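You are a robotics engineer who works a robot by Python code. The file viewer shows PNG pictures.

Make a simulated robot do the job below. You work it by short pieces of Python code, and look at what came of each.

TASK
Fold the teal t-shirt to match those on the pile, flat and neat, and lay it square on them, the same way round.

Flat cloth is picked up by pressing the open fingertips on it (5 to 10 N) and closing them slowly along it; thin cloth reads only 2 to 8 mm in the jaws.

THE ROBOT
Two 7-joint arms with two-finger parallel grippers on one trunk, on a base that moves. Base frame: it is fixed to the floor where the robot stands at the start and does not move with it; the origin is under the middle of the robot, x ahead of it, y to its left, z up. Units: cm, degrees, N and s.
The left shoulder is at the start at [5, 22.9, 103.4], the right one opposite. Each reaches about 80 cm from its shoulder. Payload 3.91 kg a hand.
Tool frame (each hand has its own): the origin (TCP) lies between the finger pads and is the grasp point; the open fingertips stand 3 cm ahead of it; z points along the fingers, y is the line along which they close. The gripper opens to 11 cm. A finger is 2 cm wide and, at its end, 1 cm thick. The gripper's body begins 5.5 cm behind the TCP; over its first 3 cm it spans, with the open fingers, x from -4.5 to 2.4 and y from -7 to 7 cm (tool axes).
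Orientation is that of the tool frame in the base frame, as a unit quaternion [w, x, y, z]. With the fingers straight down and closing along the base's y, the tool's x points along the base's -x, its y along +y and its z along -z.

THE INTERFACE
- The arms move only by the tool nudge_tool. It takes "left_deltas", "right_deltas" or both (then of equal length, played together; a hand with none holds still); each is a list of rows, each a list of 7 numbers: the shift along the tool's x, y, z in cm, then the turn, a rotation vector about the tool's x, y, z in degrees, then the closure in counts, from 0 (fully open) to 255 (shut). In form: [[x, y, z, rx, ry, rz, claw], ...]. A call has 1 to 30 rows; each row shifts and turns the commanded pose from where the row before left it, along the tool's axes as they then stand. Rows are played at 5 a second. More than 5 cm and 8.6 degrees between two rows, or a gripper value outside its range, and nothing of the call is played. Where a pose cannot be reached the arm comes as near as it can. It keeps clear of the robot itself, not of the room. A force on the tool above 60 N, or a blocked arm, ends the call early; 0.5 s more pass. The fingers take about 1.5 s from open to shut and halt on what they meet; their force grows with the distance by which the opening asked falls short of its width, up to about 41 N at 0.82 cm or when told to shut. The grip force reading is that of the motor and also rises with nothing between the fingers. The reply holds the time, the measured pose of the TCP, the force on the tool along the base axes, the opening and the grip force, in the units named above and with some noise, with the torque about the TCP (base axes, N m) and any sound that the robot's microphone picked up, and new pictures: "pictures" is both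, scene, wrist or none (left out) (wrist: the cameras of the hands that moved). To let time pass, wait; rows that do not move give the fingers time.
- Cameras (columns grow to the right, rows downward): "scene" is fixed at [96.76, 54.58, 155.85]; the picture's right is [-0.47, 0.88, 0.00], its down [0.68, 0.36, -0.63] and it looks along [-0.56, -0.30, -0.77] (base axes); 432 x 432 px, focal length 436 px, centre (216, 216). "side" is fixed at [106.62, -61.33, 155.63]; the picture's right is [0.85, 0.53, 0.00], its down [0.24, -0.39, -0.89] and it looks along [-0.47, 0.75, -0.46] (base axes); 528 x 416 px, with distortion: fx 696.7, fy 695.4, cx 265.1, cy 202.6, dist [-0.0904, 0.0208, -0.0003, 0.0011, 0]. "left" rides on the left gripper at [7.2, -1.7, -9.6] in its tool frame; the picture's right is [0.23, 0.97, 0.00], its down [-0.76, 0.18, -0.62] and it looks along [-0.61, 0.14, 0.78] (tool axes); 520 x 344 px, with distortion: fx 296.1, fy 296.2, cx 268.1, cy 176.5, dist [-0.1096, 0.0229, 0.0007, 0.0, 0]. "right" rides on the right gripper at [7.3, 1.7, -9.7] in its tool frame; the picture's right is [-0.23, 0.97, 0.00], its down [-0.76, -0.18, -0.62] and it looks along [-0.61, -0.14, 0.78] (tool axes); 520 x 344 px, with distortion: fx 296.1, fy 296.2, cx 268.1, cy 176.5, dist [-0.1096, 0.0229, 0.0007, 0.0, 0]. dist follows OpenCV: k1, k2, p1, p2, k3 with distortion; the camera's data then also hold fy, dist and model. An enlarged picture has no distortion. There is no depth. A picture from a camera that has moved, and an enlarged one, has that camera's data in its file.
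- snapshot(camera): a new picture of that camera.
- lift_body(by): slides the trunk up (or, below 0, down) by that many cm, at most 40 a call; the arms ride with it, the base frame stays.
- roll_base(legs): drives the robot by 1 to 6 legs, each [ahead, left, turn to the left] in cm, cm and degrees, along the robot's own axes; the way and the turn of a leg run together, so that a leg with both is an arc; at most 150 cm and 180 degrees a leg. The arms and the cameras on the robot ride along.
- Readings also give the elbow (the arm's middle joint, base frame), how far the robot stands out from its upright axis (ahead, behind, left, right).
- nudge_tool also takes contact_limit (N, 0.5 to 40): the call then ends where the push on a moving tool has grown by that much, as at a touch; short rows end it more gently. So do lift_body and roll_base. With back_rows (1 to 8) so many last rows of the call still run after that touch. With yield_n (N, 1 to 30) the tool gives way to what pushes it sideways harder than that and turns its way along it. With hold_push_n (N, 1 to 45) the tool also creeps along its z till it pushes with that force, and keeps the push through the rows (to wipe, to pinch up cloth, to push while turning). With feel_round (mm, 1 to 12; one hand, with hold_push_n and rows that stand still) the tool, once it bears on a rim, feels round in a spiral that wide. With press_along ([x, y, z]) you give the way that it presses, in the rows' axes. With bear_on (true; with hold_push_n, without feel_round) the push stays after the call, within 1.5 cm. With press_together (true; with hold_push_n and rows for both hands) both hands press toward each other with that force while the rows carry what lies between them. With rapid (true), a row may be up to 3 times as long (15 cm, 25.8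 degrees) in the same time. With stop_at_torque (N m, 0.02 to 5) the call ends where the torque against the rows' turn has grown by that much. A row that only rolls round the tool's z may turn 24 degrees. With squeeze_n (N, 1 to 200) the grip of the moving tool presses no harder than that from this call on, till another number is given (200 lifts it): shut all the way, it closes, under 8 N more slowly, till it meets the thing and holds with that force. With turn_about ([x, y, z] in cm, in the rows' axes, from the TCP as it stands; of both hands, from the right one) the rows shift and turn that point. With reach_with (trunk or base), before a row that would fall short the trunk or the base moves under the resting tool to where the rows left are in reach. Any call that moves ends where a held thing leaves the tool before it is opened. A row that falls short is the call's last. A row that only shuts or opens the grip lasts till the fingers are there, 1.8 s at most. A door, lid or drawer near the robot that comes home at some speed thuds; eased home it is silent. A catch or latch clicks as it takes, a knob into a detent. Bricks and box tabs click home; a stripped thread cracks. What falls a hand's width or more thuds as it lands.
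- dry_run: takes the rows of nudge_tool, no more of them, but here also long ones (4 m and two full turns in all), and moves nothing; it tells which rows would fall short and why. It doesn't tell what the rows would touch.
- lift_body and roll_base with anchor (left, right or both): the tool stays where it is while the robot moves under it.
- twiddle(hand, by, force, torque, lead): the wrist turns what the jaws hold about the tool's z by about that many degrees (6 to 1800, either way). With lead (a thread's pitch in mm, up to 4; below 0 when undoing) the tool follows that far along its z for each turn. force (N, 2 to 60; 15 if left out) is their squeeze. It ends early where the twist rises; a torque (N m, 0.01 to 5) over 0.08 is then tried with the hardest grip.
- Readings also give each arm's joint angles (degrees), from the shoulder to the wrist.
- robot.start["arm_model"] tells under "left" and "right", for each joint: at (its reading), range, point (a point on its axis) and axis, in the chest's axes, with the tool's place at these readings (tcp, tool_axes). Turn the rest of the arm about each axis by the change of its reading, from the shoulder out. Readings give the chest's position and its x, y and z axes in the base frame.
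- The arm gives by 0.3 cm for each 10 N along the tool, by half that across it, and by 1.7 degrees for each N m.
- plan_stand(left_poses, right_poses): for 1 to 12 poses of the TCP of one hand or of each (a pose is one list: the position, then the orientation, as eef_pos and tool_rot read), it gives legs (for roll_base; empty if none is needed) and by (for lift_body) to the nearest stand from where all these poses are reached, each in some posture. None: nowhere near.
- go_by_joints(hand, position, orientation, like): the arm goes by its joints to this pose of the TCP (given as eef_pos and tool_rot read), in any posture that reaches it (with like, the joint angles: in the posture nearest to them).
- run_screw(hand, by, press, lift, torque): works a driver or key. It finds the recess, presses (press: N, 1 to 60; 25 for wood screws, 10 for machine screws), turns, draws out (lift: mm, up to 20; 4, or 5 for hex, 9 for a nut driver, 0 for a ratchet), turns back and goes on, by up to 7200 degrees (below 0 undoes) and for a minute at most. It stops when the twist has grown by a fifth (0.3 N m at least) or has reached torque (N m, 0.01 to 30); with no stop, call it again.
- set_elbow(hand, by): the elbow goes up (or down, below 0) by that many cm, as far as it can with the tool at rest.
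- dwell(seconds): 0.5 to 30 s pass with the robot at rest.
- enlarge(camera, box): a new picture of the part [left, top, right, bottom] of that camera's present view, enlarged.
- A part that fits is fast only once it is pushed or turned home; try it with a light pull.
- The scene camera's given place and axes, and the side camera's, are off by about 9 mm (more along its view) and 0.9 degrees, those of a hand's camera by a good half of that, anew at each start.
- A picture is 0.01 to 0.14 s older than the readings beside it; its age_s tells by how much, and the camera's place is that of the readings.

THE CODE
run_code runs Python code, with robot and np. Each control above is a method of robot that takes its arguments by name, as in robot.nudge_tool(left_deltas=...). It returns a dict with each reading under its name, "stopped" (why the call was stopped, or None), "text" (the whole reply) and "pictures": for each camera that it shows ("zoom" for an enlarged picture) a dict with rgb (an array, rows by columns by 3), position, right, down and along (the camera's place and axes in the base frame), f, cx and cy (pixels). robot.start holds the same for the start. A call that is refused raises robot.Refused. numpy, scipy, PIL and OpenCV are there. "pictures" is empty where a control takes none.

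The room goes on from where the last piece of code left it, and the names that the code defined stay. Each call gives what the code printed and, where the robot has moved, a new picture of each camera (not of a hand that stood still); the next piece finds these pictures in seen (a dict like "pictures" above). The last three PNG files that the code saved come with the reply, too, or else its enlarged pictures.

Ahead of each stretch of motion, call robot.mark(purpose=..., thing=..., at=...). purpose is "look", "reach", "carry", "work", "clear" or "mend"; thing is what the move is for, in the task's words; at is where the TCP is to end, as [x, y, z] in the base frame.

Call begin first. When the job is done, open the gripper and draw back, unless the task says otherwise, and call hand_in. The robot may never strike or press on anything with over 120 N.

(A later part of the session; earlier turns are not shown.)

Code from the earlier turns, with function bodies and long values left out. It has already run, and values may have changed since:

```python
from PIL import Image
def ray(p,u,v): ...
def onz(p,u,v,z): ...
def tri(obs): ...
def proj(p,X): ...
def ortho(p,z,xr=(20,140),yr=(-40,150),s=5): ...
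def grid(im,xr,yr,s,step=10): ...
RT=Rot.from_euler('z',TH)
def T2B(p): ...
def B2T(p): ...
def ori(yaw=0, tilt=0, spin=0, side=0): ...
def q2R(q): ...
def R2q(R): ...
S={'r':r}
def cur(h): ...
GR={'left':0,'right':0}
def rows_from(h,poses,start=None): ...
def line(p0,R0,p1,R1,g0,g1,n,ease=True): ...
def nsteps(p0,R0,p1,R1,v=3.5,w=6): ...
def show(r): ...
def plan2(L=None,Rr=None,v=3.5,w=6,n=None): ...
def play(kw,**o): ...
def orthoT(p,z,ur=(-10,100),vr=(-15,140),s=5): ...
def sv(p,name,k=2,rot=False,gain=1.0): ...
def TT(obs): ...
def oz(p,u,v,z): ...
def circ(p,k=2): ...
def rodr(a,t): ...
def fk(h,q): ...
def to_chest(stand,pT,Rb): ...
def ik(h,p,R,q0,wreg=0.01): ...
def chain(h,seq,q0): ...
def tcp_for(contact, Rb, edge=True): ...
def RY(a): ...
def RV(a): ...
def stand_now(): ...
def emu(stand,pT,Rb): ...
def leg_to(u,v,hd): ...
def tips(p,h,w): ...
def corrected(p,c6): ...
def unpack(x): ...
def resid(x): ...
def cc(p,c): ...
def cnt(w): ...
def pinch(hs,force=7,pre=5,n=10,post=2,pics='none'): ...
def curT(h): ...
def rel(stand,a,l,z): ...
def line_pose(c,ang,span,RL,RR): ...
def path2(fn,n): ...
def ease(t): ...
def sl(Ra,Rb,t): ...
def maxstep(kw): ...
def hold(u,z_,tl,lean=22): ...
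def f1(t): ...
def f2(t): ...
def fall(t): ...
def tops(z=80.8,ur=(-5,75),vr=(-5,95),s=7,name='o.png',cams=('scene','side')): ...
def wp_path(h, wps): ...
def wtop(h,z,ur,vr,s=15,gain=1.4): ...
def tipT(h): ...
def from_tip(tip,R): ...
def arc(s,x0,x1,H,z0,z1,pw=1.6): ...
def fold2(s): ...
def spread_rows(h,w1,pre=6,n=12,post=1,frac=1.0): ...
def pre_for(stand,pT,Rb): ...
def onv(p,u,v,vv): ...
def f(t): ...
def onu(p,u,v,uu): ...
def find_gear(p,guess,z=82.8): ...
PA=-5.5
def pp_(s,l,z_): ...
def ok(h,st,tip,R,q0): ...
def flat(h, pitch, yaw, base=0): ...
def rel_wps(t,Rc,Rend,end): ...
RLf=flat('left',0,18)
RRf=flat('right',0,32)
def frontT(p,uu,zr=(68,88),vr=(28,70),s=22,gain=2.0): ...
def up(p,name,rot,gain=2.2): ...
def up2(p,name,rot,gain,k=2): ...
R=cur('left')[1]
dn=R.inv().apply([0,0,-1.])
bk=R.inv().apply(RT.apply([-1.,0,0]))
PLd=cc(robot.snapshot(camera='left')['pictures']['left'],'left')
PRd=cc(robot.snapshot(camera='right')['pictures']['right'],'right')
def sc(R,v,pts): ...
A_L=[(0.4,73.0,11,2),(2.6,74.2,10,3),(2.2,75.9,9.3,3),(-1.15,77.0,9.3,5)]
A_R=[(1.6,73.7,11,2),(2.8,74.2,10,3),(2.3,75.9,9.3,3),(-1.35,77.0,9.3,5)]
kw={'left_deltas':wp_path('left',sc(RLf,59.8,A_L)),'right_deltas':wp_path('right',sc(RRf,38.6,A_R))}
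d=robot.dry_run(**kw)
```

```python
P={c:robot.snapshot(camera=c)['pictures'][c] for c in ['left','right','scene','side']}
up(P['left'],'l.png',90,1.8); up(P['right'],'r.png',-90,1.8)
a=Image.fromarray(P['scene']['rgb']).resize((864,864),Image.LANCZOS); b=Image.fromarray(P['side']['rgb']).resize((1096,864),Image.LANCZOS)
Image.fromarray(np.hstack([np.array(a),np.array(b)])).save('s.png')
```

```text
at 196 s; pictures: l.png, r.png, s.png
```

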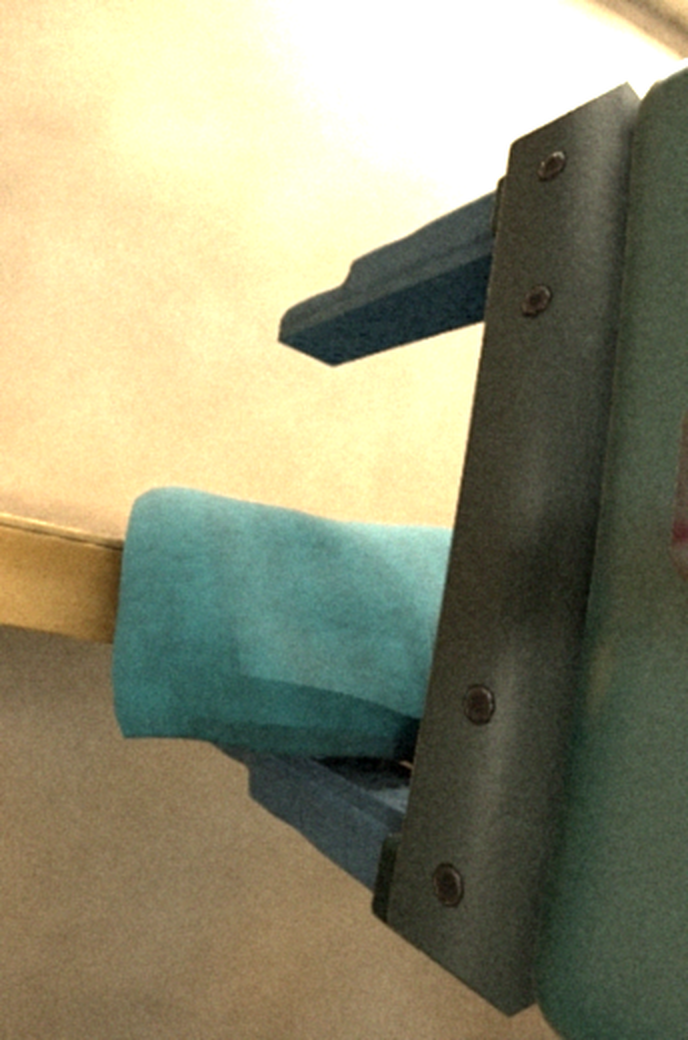

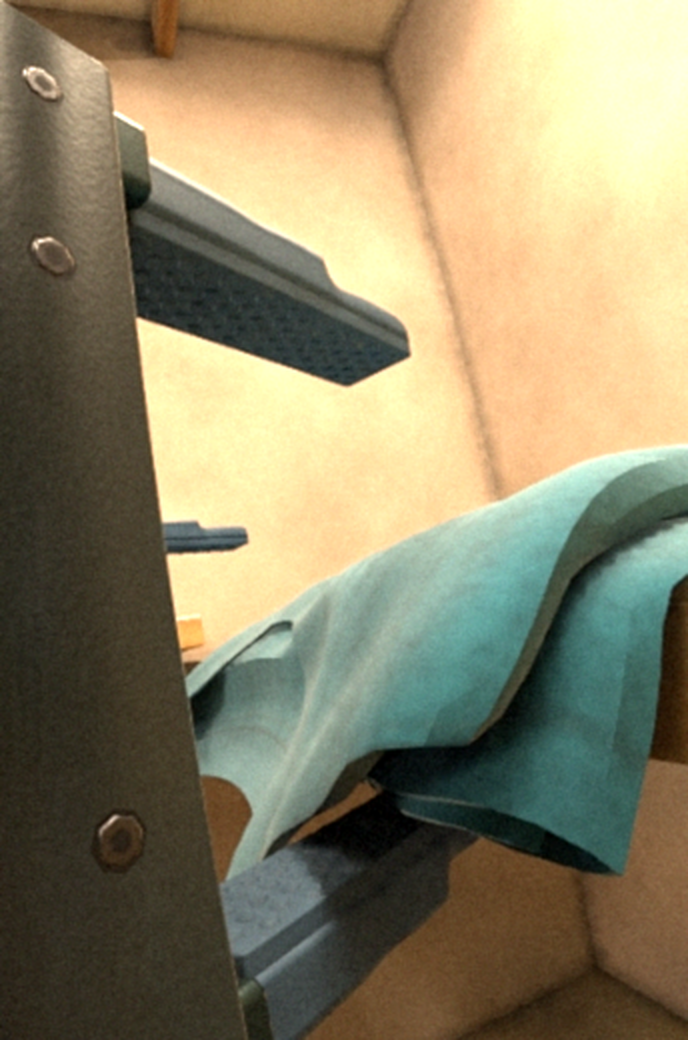

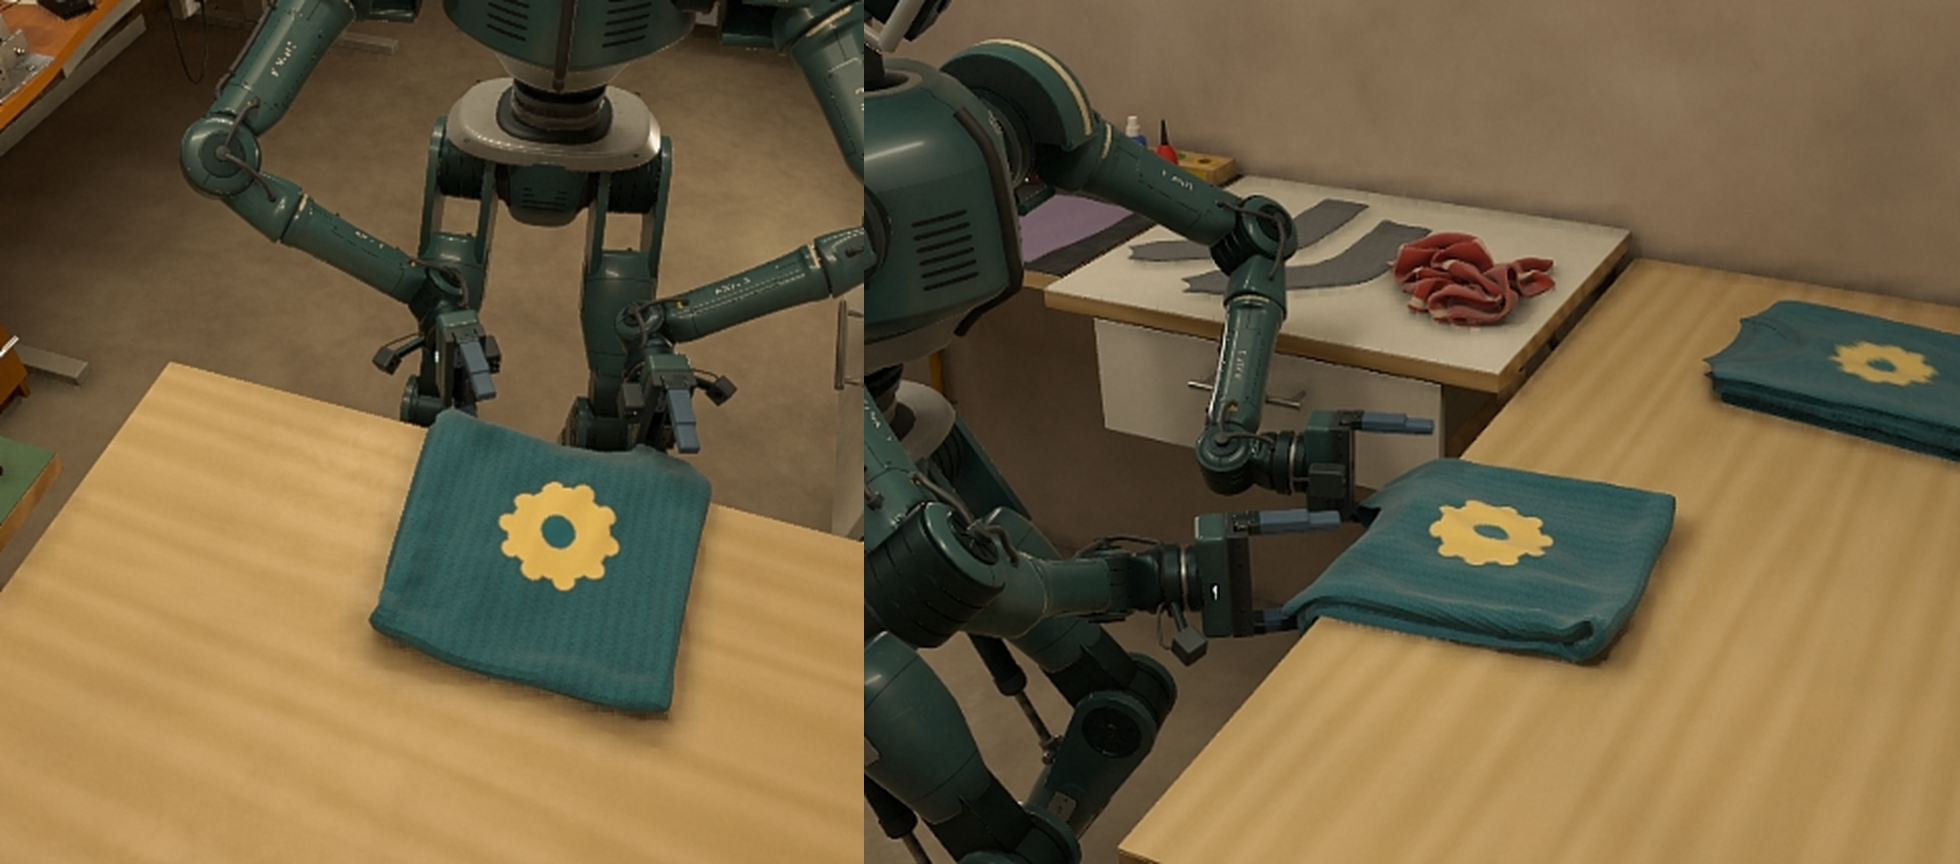

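```python
kw={'left_deltas':wp_path('left',sc(RLf,59.8,[(-1.2,80.2,3.2,6)])),'right_deltas':wp_path('right',sc(RRf,38.6,[(-1.35,80.2,3.2,6)]))}
print(robot.dry_run(**kw)['text'][:400])
robot.mark(purpose='reach',thing='collar end of the folded teal t-shirt',at=T2B([-4,49,80.6]).tolist())
r=play(kw,contact_limit=8)
P={c:robot.snapshot(camera=c)['pictures'][c] for c in ['left','right','scene','side']}
up(P['left'],'l.png',90,1.8); up(P['right'],'r.png',-90,1.8)
z=robot.enlarge(camera='side',box=[150,190,420,340])['pictures']['zoom']; sv(z,'s.png',1.5,gain=1.4)
```

```text
every row is in reach
t 197.0 stopped None
left T [-4.  58.9 81.8] z [ 0.95  0.31 -0.  ] y [0. 0. 1.] F [-0.7, 0.3, -0.2] w 3.16 gf 0.4 elb [-32.  77.  97.] q [52, 35, -107, 100, -43, -89, 28]
right T [-3.9 37.  81.8] z [ 0.85  0.53 -0.  ] y [-0.  0. -1.] F [1.2, -0.6, 0.7] w 3.25 gf 0.5 elb [-16.   2.  99.] q [57, 30, -117, 102, -54, -73, 33]
base T [-49.6  34. ] 10.1 chest z 114.26 out [53.0, 30.0, 46.0, 44.0]
at 197 s; pictures: scene, right, left, side, l.png, r.png, s.png
```

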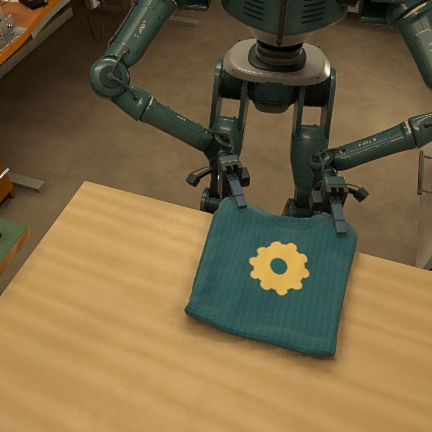

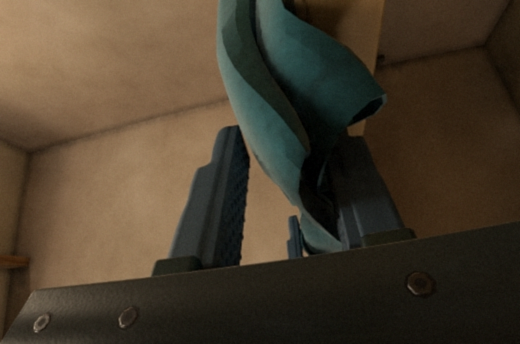

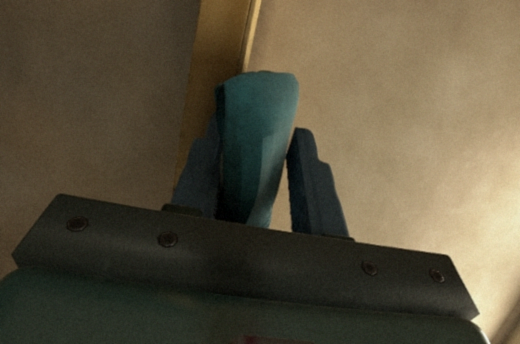

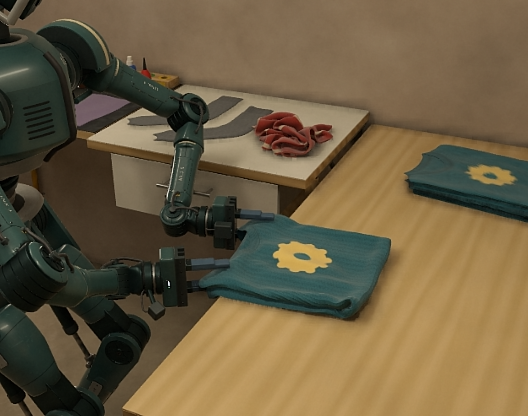

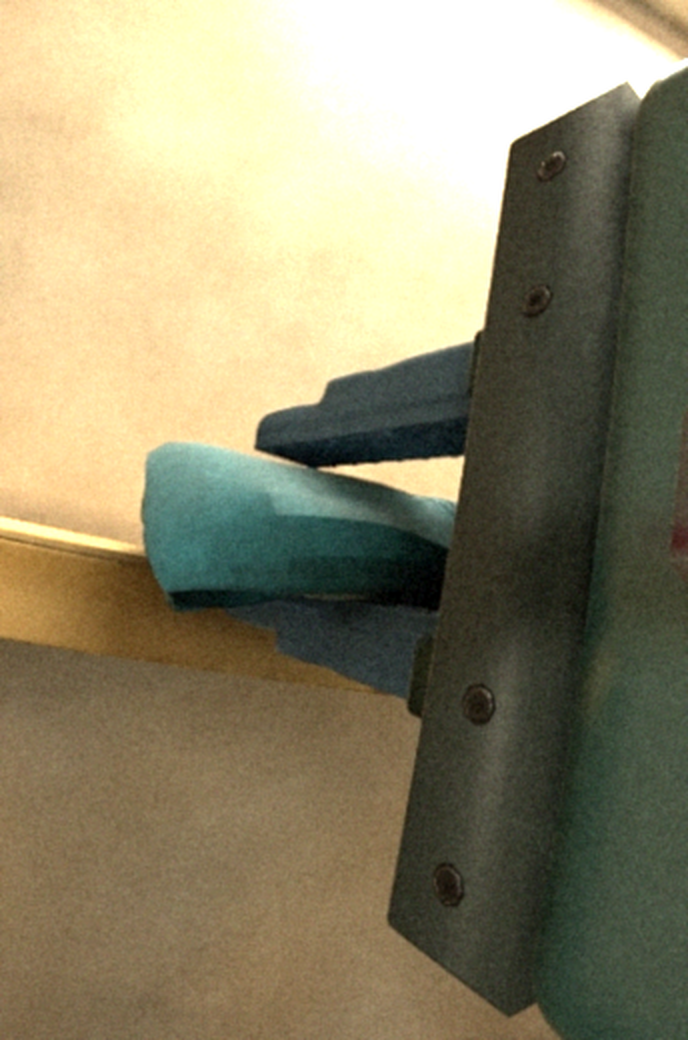

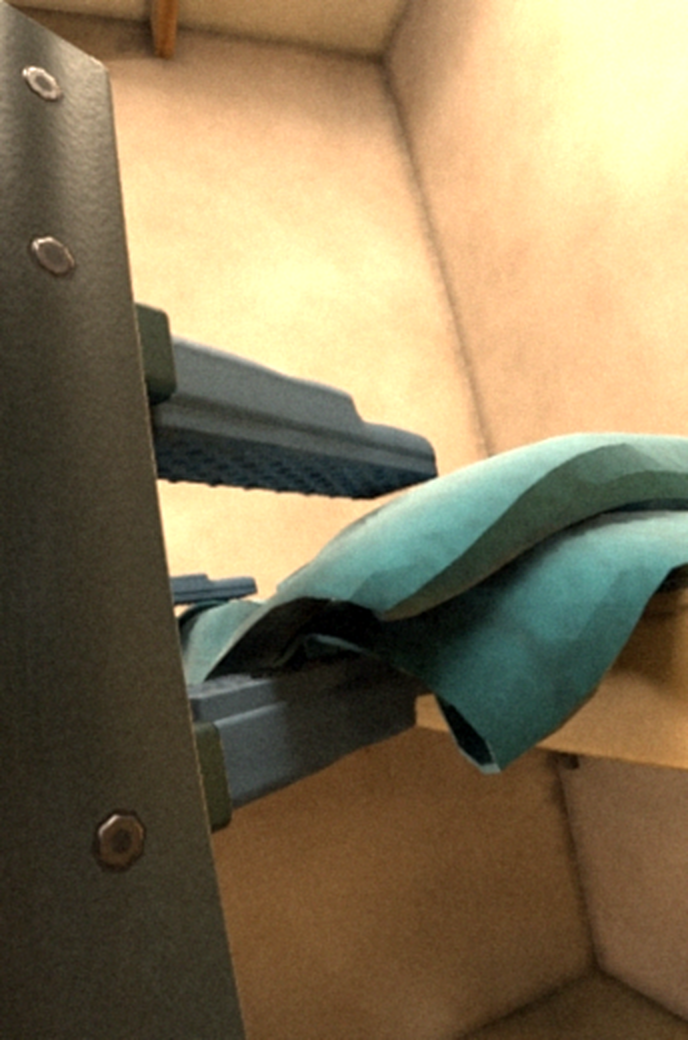

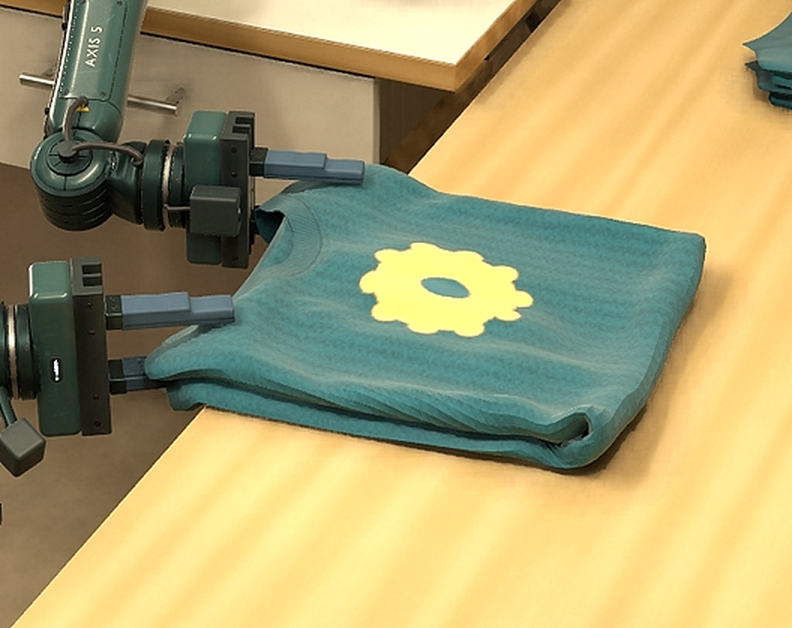

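```python
wl=sc(RLf,59.8,[(-1.2,80.3,0.8,5)]); wr=sc(RRf,38.6,[(-1.35,80.3,0.8,5)])
wl.append((wl[-1][0],RLf,255,3)); wr.append((wr[-1][0],RRf,255,3))
kw={'left_deltas':wp_path('left',wl),'right_deltas':wp_path('right',wr)}
print(robot.dry_run(**kw)['text'][:400])
r=play(kw)
P={c:robot.snapshot(camera=c)['pictures'][c] for c in ['left','right','scene','side']}
up(P['left'],'l.png',90,1.8); up(P['right'],'r.png',-90,1.8)
tops(z=82,ur=(-15,35),vr=(25,75),s=14)
```

```text
every row is in reach
t 199.4 stopped None
left T [-4.1 58.9 80.7] z [ 0.95  0.31 -0.  ] y [ 0.   -0.01  1.  ] F [-0.4, 0.1, 1.1] w 0.71 gf 40.9 elb [-32.  76.  97.] q [50, 34, -107, 97, -44, -89, 29]
right T [-3.9 37.  80.6] z [0.85 0.53 0.01] y [ 0.01  0.   -1.  ] F [1.4, -0.6, 0.8] w 0.81 gf 27.2 elb [-17.   3.  98.] q [56, 30, -117, 100, -56, -73, 34]
base T [-49.6  34. ] 10.1 chest z 114.26 out [53.0, 30.0, 46.0, 44.0]
at 199 s; pictures: scene, right, left, side, l.png, r.png, o.png
```

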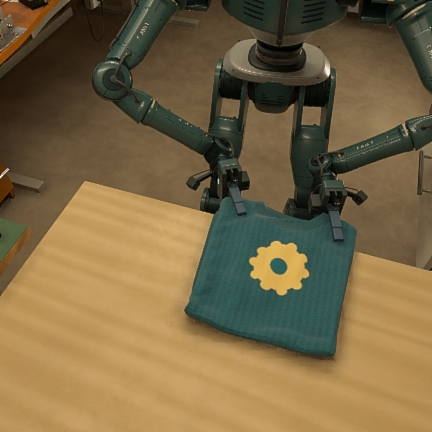

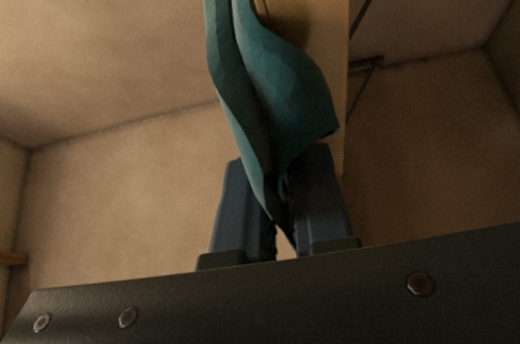

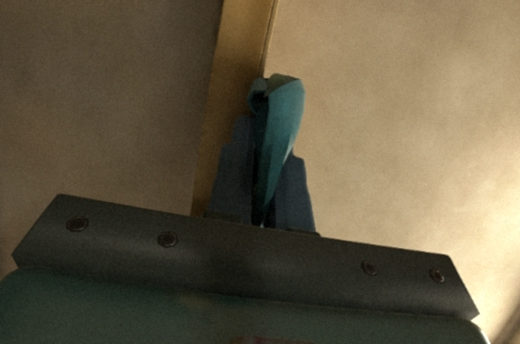

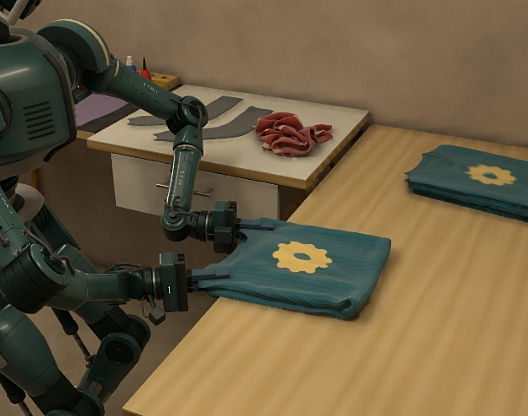

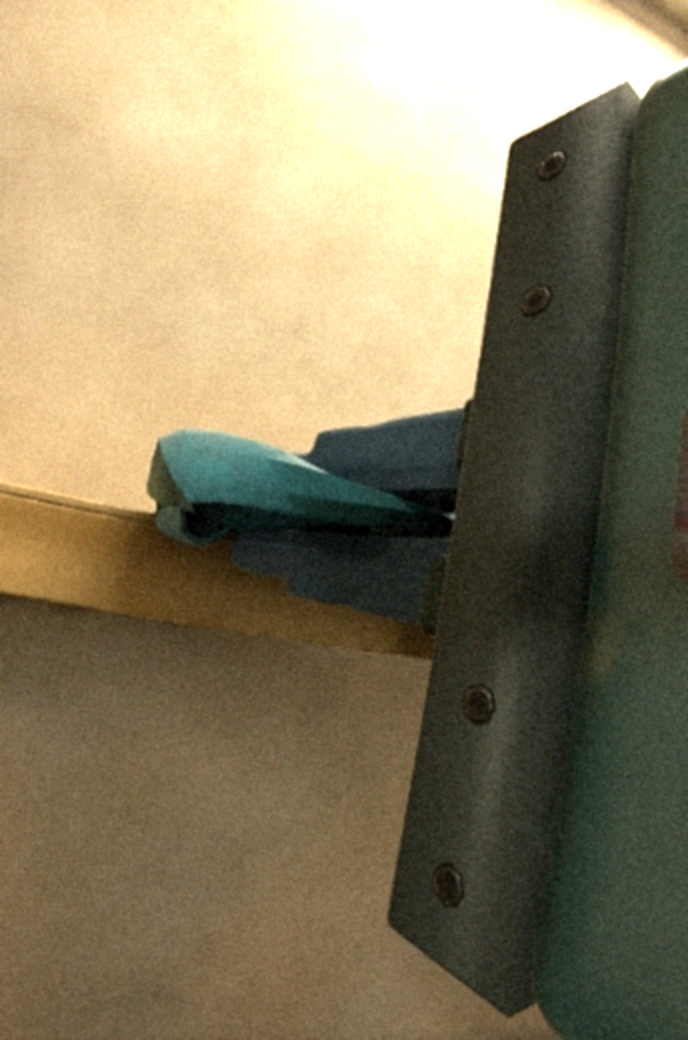

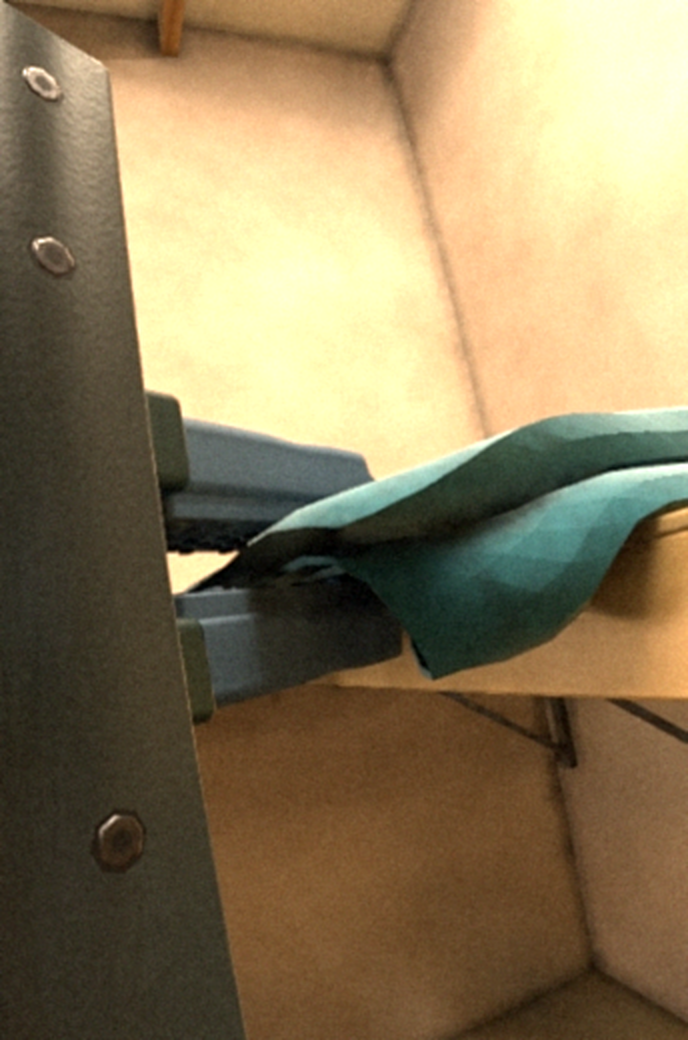

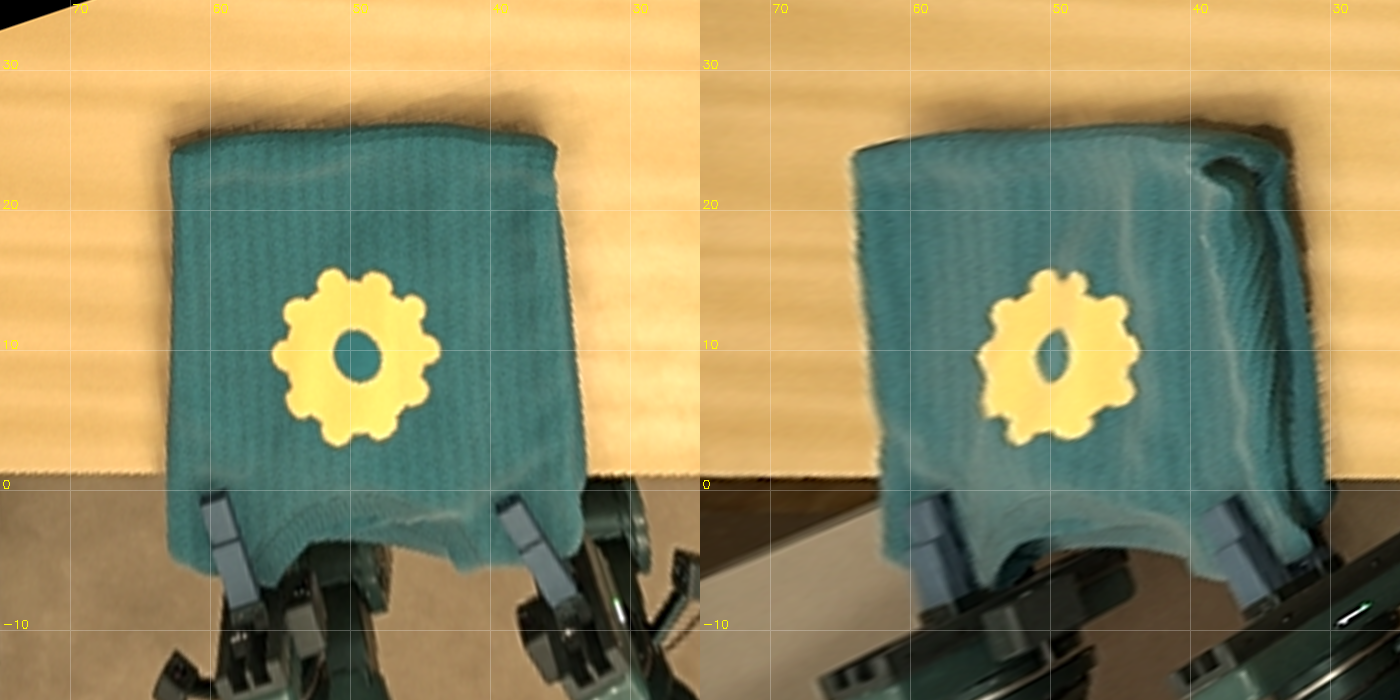

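```python
q0={h:S['r'][h+'_joint angles'] for h in ['left','right']}
now=stand_now(); print(now)
for h in ['left','right']:
    print(h,[j['range'] for j in robot.start['arm_model'][h]['joints']] if 'joints' in robot.start['arm_model'][h] else robot.start['arm_model'][h].keys())
LL={'left':11.3,'right':-9.85}; DS={'left':0.35,'right':-0.35}; YW={'left':16,'right':30}
def seqfor(h,st,s0=15):
    v0={'left':59.8,'right':38.65}[h]; R0={'left':RLf,'right':RRf}[h]
    out=[('mid',now,from_tip([3,v0,97],R0),R0),('top',now,from_tip([12,v0+3,113],R0),R0)]
    for nm,s,z_,pit in [('start',s0,112,0),('touch',s0,109.5,0),('q1',9,104,8),('q2',2,98,18),('q3',-5,91.5,28),('end',-11.7,84.5,35)]:
        R=flat(h,pit,YW[h],PA); out.append((nm,st,from_tip(pp_(s+DS[h]*0,LL[h],z_),R),R))
    return out
for st in [(-17.9,56,19,114.3)]:
    for h in ['left','right']: chain(h,seqfor(h,st),q0[h])
```

```text
(np.float64(-50.137942313614516), np.float64(33.99378090999385), 10.099999999999998, 114.26)
left dict_keys(['at', 'range', 'point', 'axis', 'slides', 'tcp', 'tool_axes'])
right dict_keys(['at', 'range', 'point', 'axis', 'slides', 'tcp', 'tool_axes'])
l mid        err 0.0 0.0 q [65, 40, -95, 115, -28, -86, 11] elbow [-30.  80. 103.] rel [ 54.  16. -17.]
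l top        err 0.0 0.0 q [83, 39, -83, 105, -4, -73, -4] elbow [-28.  80. 111.] rel [63. 17. -1.]
l start      err 1.5 0.6 q [87, 13, -82, 8, -2, 14, -6] elbow [  7.  94. 113.] rel [86. 31. -2.]
l touch      err 1.7 0.6 q [85, 13, -77, 8, 1, 14, -14] elbow [  7.  94. 112.] rel [86. 31. -5.]
l q1         err 0.0 0.0 q [84, 33, -93, 42, 8, 0, -7] elbow [ -0. 102. 111.] rel [ 80.  33. -10.]
l q2         err 0.0 0.0 q [89, 46, -109, 63, 17, -6, -6] elbow [ -6. 107. 113.] rel [ 74.  36. -15.]
l q3         err 0.0 0.0 q [95, 54, -123, 74, 25, -7, -10] elbow [-10. 108. 115.] rel [ 68.  39. -21.]
l end        err 0.0 0.0 q [90, 61, -124, 79, 26, -7, -14] elbow [-13. 109. 113.] rel [ 62.  42. -28.]
r mid        err 0.0 0.0 q [74, 40, -108, 120, -34, -65, 19] elbow [-14.  -1. 107.] rel [ 50.  -6. -17.]
r top        err 0.0 0.0 q [95, 36, -98, 109, -3, -51, 8] elbow [-12.   1. 116.] rel [60. -4. -1.]
r start      err 0.6 0.4 q [88, -23, -91, 16, -4, -33, 4] elbow [ 16.  58. 113.] rel [77. 11. -2.]
r touch      err 0.8 0.5 q [85, -23, -90, 16, -9, -33, 7] elbow [ 16.  58. 112.] rel [77. 11. -5.]
r q1         err 0.0 0.0 q [81, -17, -89, 37, -2, -49, -1] elbow [ 18.  56. 110.] rel [ 71.  13. -10.]
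r q2         err 0.0 0.0 q [76, -16, -88, 50, 5, -61, -5] elbow [ 18.  55. 107.] rel [ 65.  16. -15.]
r q3         err 0.0 0.0 q [71, -19, -89, 54, 9, -69, -6] elbow [ 16.  56. 105.] rel [ 59.  19. -21.]
r end        err 0.3 0.4 q [62, -23, -90, 53, 8, -72, -5] elbow [ 13.  57. 101.] rel [ 53.  22. -28.]
at 199 s; pictures: none, as the robot has not moved
```

```python
tl,tr=tipT('left'),tipT('right'); print(tl,tr)
def fn(t):
    e=ease(t); du=13*e**1.6; dz=32.5*e
    return ((from_tip(tl+[du,0,dz-0.35*e],RLf),RLf),(from_tip(tr+[du,0,dz+0.35*e],RRf),RRf))
kw=path2(fn,20); print(maxstep(kw)); print(robot.dry_run(**kw)['text'][:400])
robot.mark(purpose='carry',thing='folded teal t-shirt',at=T2B([9,49,113]).tolist())
r=play(kw)
P={c:robot.snapshot(camera=c)['pictures'][c] for c in ['left','right','scene','side']}
up(P['right'],'r.png',-90,1.8)
a=Image.fromarray(P['scene']['rgb']).resize((864,864),Image.LANCZOS); b=Image.fromarray(P['side']['rgb']).resize((1096,864),Image.LANCZOS)
Image.fromarray(np.clip(np.hstack([np.array(a),np.array(b)])*1.3,0,255).astype(np.uint8)).save('s.png')
```

```text
[-1.21958671 59.79873432 80.66239966] [-1.33348323 38.57153618 80.66868657]
{'left_deltas': (np.float64(2.4), np.float64(0.4), 20), 'right_deltas': (np.float64(2.4), np.float64(0.4), 20)}
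every row is in reach
t 203.9 stopped None
left T [  8.8  58.9 112.9] z [0.95 0.31 0.  ] y [-0.  0.  1.] F [-0.2, 0.2, -0.3] w 0.71 gf 41.5 elb [-26.  78. 112.] q [85, 36, -86, 106, -4, -78, -2]
right T [  9.3  37.  113.5] z [0.85 0.53 0.  ] y [ 0.  0. -1.] F [1.1, -0.3, 0.1] w 0.81 gf 26.7 elb [-14.  -2. 117.] q [98, 41, -101, 112, -4, -48, 11]
base T [-49.6  34. ] 10.1 chest z 114.25 out [65.0, 30.0, 45.0, 48.0]
at 205 s; pictures: scene, right, left, side, r.png, s.png
```

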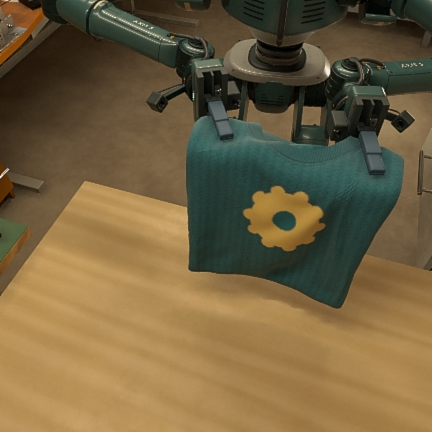

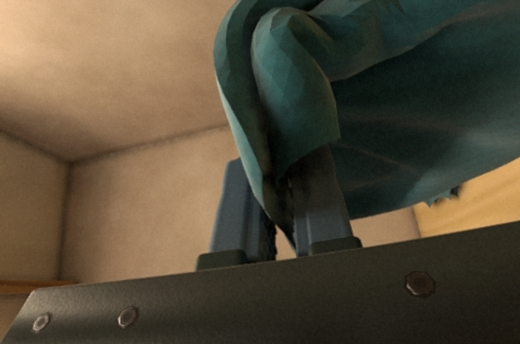

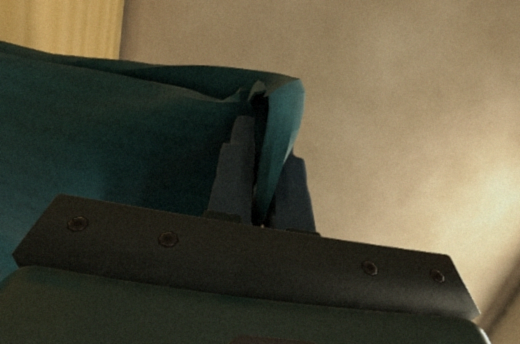

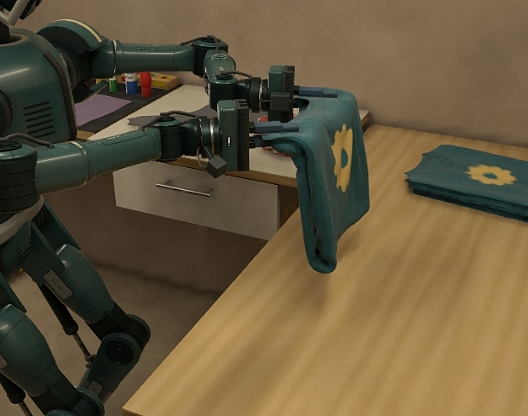

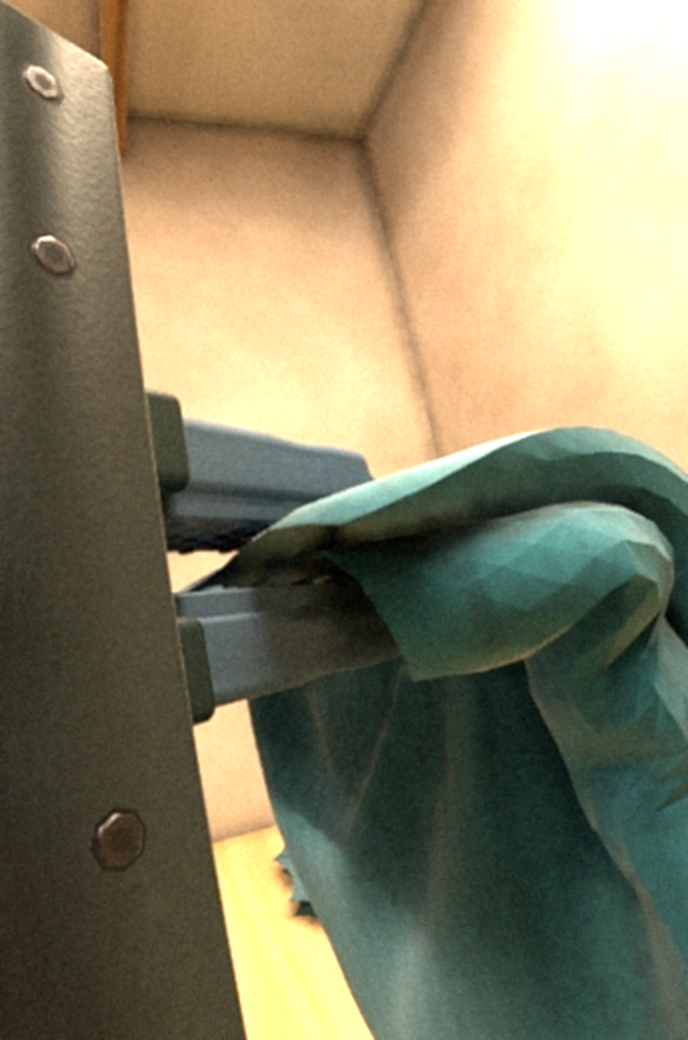

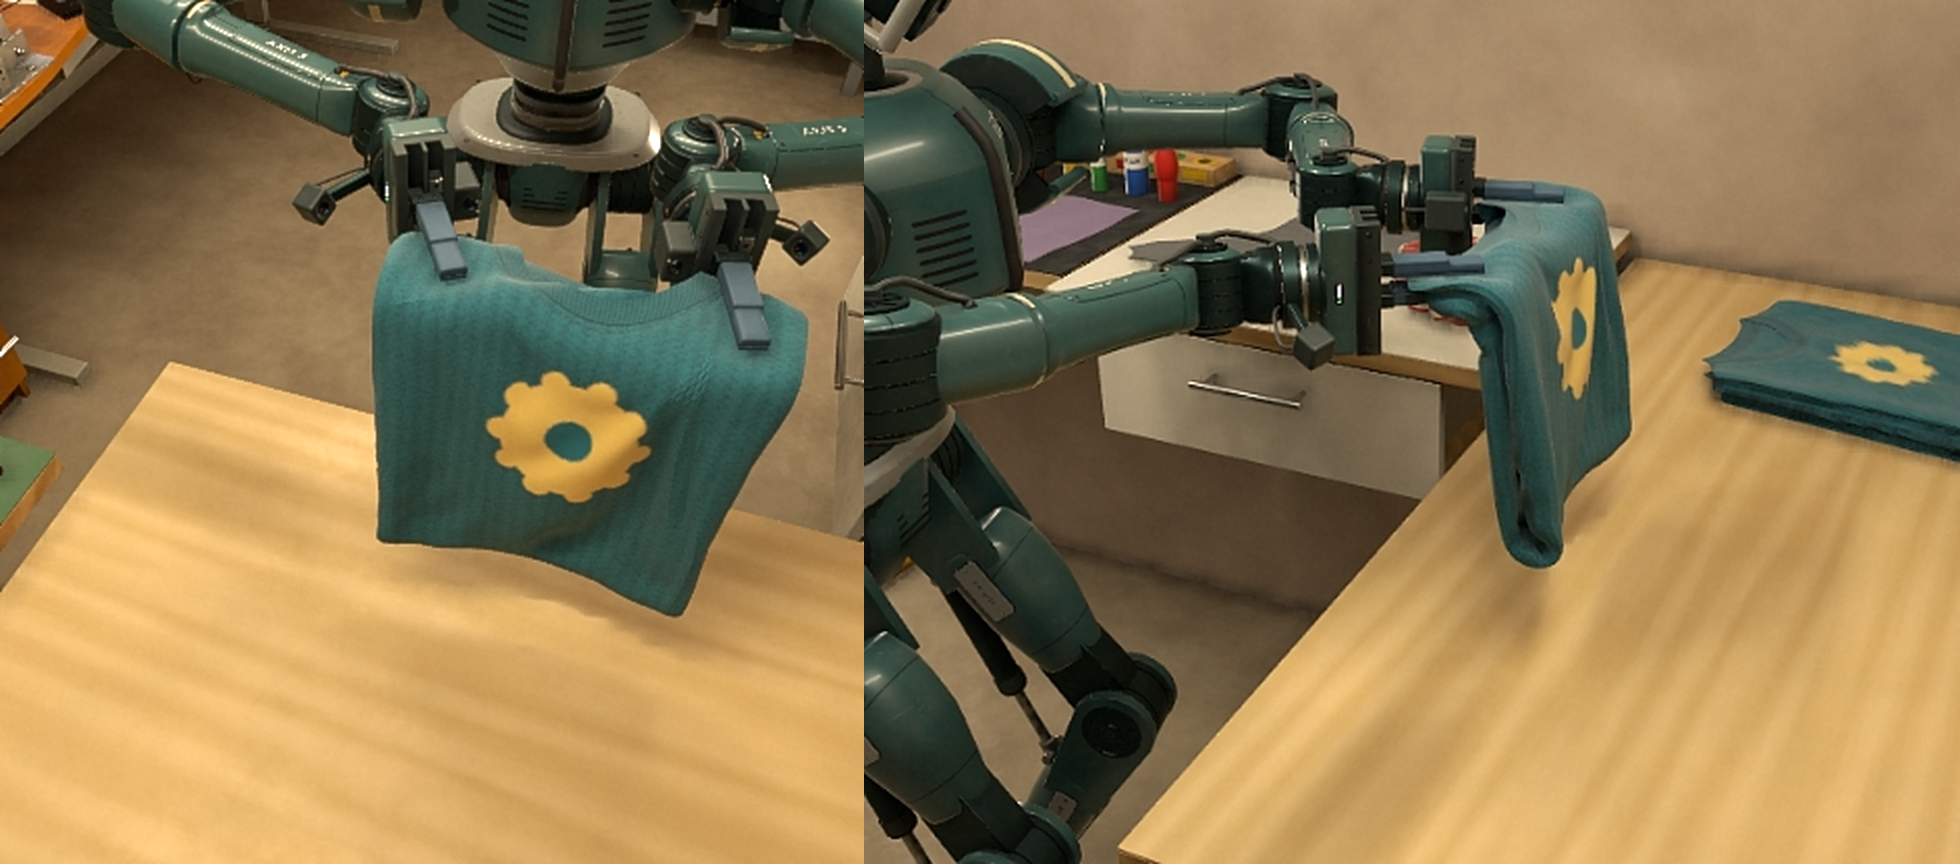

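```python
sc_,sd_=cc(P['scene'],'scene'),cc(P['side'],'side')
k2=528/1096
def sdp(x,y): return (sd_,(x-864)*k2-0.26,y*416/864-0.26)
def scp(x,y): return (sc_,x/2-0.25,y/2-0.25)
print('right bottom',TT([scp(382,540),sdp(1545,562)]))
print('left bottom',TT([scp(680,613),sdp(1627,437)]))
print('gear',TT([scp(567,441),sdp(1579,328)]))
print('right tip top',TT([scp(455,274),sdp(1485,260)]), tipT('right'))
print('left tip top',TT([scp(753,344),sdp(1563,191)]), tipT('left'))
z=robot.enlarge(camera='side',box=[250,70,410,290])['pictures']['zoom']; sv(z,'s.png',1.8,gain=1.6)
```

```text
right bottom (array([20. , 35.4, 89.5]), [0.24, 0.24])
left bottom (array([19.2, 61.5, 89.2]), [0.27, 0.27])
gear (array([ 17.2,  49.6, 105.3]), [0.13, 0.13])
right tip top (array([ 12.2,  39.2, 114.4]), [0.01, 0.01]) [ 11.78940366  38.63385123 113.50593711]
left tip top (array([ 11.9,  60. , 113.9]), [0.11, 0.11]) [ 11.65458914  59.84550732 112.92897815]
at 205 s; pictures: s.png
```

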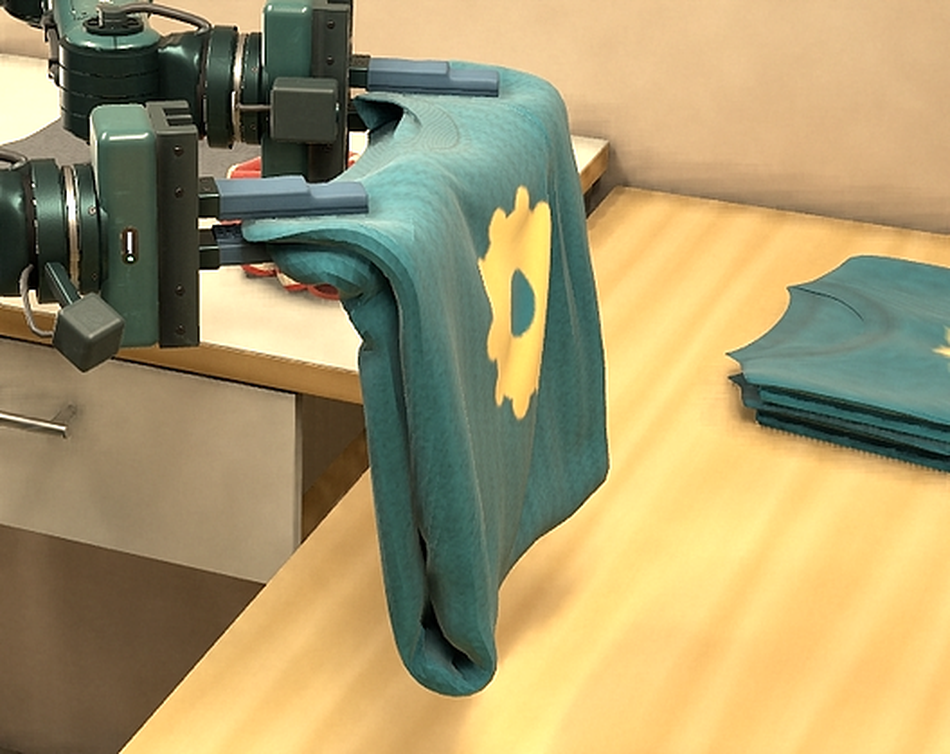

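```python
for x,y in [(382,540),(440,546),(500,549),(550,557),(600,575),(640,598),(680,613)]:
    p,a,b=scp(x,y); print(oz(p,a,b,88.6).round(1))
q0={h:S['r'][h+'_joint angles'] for h in ['left','right']}
def seqfor(h,st,s0=11):
    out=[]
    for nm,s,z_,pit in [('start',s0,110,0),('touch',s0,107,0),('q1',6,102,6),('q2',1,97,14),('q3',-5,91.5,24),('end',-11.7,85,33)]:
        R=flat(h,pit,YW[h],PA); out.append((nm,st,from_tip(pp_(s,LL[h],z_),R),R))
    return out
for st in [(-20,56,19,114.3),(-20,54.5,21,114.3)]:
    print(st)
    for h in ['left','right']: chain(h,seqfor(h,st),q0[h])
```

```text
[19.8 35.2 88.6]
[18.7 40.3 88.6]
[17.3 45.5 88.6]
[16.7 49.9 88.6]
[17.1 54.4 88.6]
[18.2 58.1 88.6]
[18.5 61.6 88.6]
(-20, 56, 19, 114.3)
l start      err 0.2 0.1 q [85, 15, -78, 10, 0, 15, -12] elbow [  4.  95. 112.] rel [84. 32. -4.]
l touch      err 0.5 0.2 q [82, 14, -72, 8, 3, 16, -20] elbow [  4.  95. 111.] rel [84. 32. -7.]
l q1         err 0.0 0.0 q [75, 34, -77, 43, 6, 0, -17] elbow [ -3. 103. 108.] rel [ 79.  34. -12.]
l q2         err 0.0 0.0 q [77, 45, -90, 58, 13, -5, -15] elbow [ -8. 106. 109.] rel [ 75.  36. -17.]
l q3         err 0.0 0.0 q [84, 53, -107, 69, 23, -7, -16] elbow [-11. 108. 111.] rel [ 70.  38. -22.]
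l end        err 0.0 0.0 q [86, 59, -117, 76, 29, -7, -19] elbow [-15. 109. 112.] rel [ 64.  41. -28.]
r start      err 0.1 0.0 q [86, -23, -95, 19, -4, -37, 7] elbow [ 14.  58. 112.] rel [75. 12. -4.]
r touch      err 0.3 0.2 q [82, -23, -91, 19, -13, -37, 10] elbow [ 14.  58. 110.] rel [75. 12. -7.]
r q1         err 0.0 0.0 q [78, -18, -90, 37, -8, -50, 4] elbow [ 15.  56. 108.] rel [ 71.  14. -12.]
r q2         err 0.0 0.0 q [74, -17, -89, 46, -3, -58, -1] elbow [ 15.  55. 106.] rel [ 66.  16. -17.]
r q3         err 0.0 0.0 q [69, -19, -88, 51, 3, -65, -5] elbow [ 14.  56. 104.] rel [ 61.  18. -22.]
r end        err 0.2 0.2 q [63, -23, -90, 51, 7, -69, -5] elbow [ 11.  57. 102.] rel [ 55.  21. -28.]
(-20, 54.5, 21, 114.3)
l start      err 1.7 0.7 q [85, 13, -74, 8, -6, 16, -10] elbow [  3.  93. 112.] rel [86. 30. -4.]
l touch      err 1.9 0.8 q [82, 13, -70, 8, -2, 16, -18] elbow [  3.  93. 111.] rel [86. 30. -7.]
l q1         err 0.0 0.0 q [77, 28, -80, 32, 0, 7, -11] elbow [ -2. 100. 108.] rel [ 81.  32. -12.]
l q2         err 0.0 0.0 q [79, 40, -95, 51, 6, 0, -5] elbow [ -7. 104. 110.] rel [ 77.  34. -17.]
l q3         err 0.0 0.0 q [87, 48, -114, 63, 13, -2, -2] elbow [-11. 106. 112.] rel [ 71.  37. -22.]
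l end        err 0.0 0.0 q [89, 53, -124, 70, 16, -2, -2] elbow [-14. 107. 113.] rel [ 66.  40. -28.]
r start      err 0.4 0.2 q [86, -23, -92, 17, -6, -37, 6] elbow [ 14.  58. 112.] rel [76. 10. -4.]
r touch      err 0.6 0.4 q [82, -23, -90, 17, -13, -37, 10] elbow [ 14.  58. 110.] rel [76. 10. -7.]
r q1         err 0.0 0.0 q [78, -19, -89, 33, -8, -49, 4] elbow [ 15.  56. 108.] rel [ 72.  13. -12.]
r q2         err 0.0 0.0 q [74, -18, -88, 43, -3, -57, -1] elbow [ 15.  56. 106.] rel [ 67.  15. -17.]
r q3         err 0.0 0.0 q [69, -20, -88, 47, 3, -64, -5] elbow [ 13.  56. 104.] rel [ 62.  17. -22.]
r end        err 0.5 0.5 q [64, -23, -90, 49, 7, -68, -4] elbow [ 11.  57. 102.] rel [ 56.  20. -28.]
at 205 s; pictures: none, as the robot has not moved
```

```python
leg=leg_to(-20.3,55.8,19); print(leg)
robot.mark(purpose='carry',thing='folded teal t-shirt to the pile',at=T2B([36,80,113]).tolist())
r=robot.roll_base(legs=[leg]); show(r); print(r['text'][:300]); print(stand_now())
P={c:robot.snapshot(camera=c)['pictures'][c] for c in ['left','right','scene','side']}
a=Image.fromarray(P['scene']['rgb']).resize((864,864),Image.LANCZOS); b=Image.fromarray(P['side']['rgb']).resize((1096,864),Image.LANCZOS)
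Image.fromarray(np.clip(np.hstack([np.array(a),np.array(b)])*1.3,0,255).astype(np.uint8)).save('s.png')
```

```text
[34.37149721327538, 13.623079692195196, 8.900000000000002]
t 207.3 stopped None
left T [ 34.7  88.7 112.9] z [0.9  0.44 0.  ] y [-0.  0.  1.] F [-0.1, -0.3, -0.4] w 0.71 gf 40.9 elb [ -3. 102. 112.] q [85, 36, -86, 106, -4, -78, -2]
right T [ 38.3  67.  113.4] z [0.76 0.65 0.  ] y [-0.    0.01 -1.  ] F [1.3, 0.1, 0.1] w 0.81 gf 27.4 elb [ 21.  25. 117.] q [98, 41, -101, 112, -4, -48, 11]
base T [-20.   55.6] 18.5 chest z 114.26 out [65.0, 30.0, 45.0, 48.0]
clock: 207.3
left_eef_pos: [68.5, 86.34, 112.87]
left_tool_rot: [0.331, 0.328, 0.625, 0.626]
left_ft_force: [-0.1, -0.3, -0.4]
left_torque: [0.0, 0.12, -0.02]
left_gripper_width: 0.71
left_grasp_force: 40.9
left_joint angles: [84.6, 35.5, -86.0, 105.6, -3.8, -77.7, -1.9]
left_elbow: [29.5, 94.6, 111
(np.float64(-19.929116345160647), np.float64(55.3466035245258), 18.5, 114.26)
at 209 s; pictures: scene, right, left, side, s.png
```

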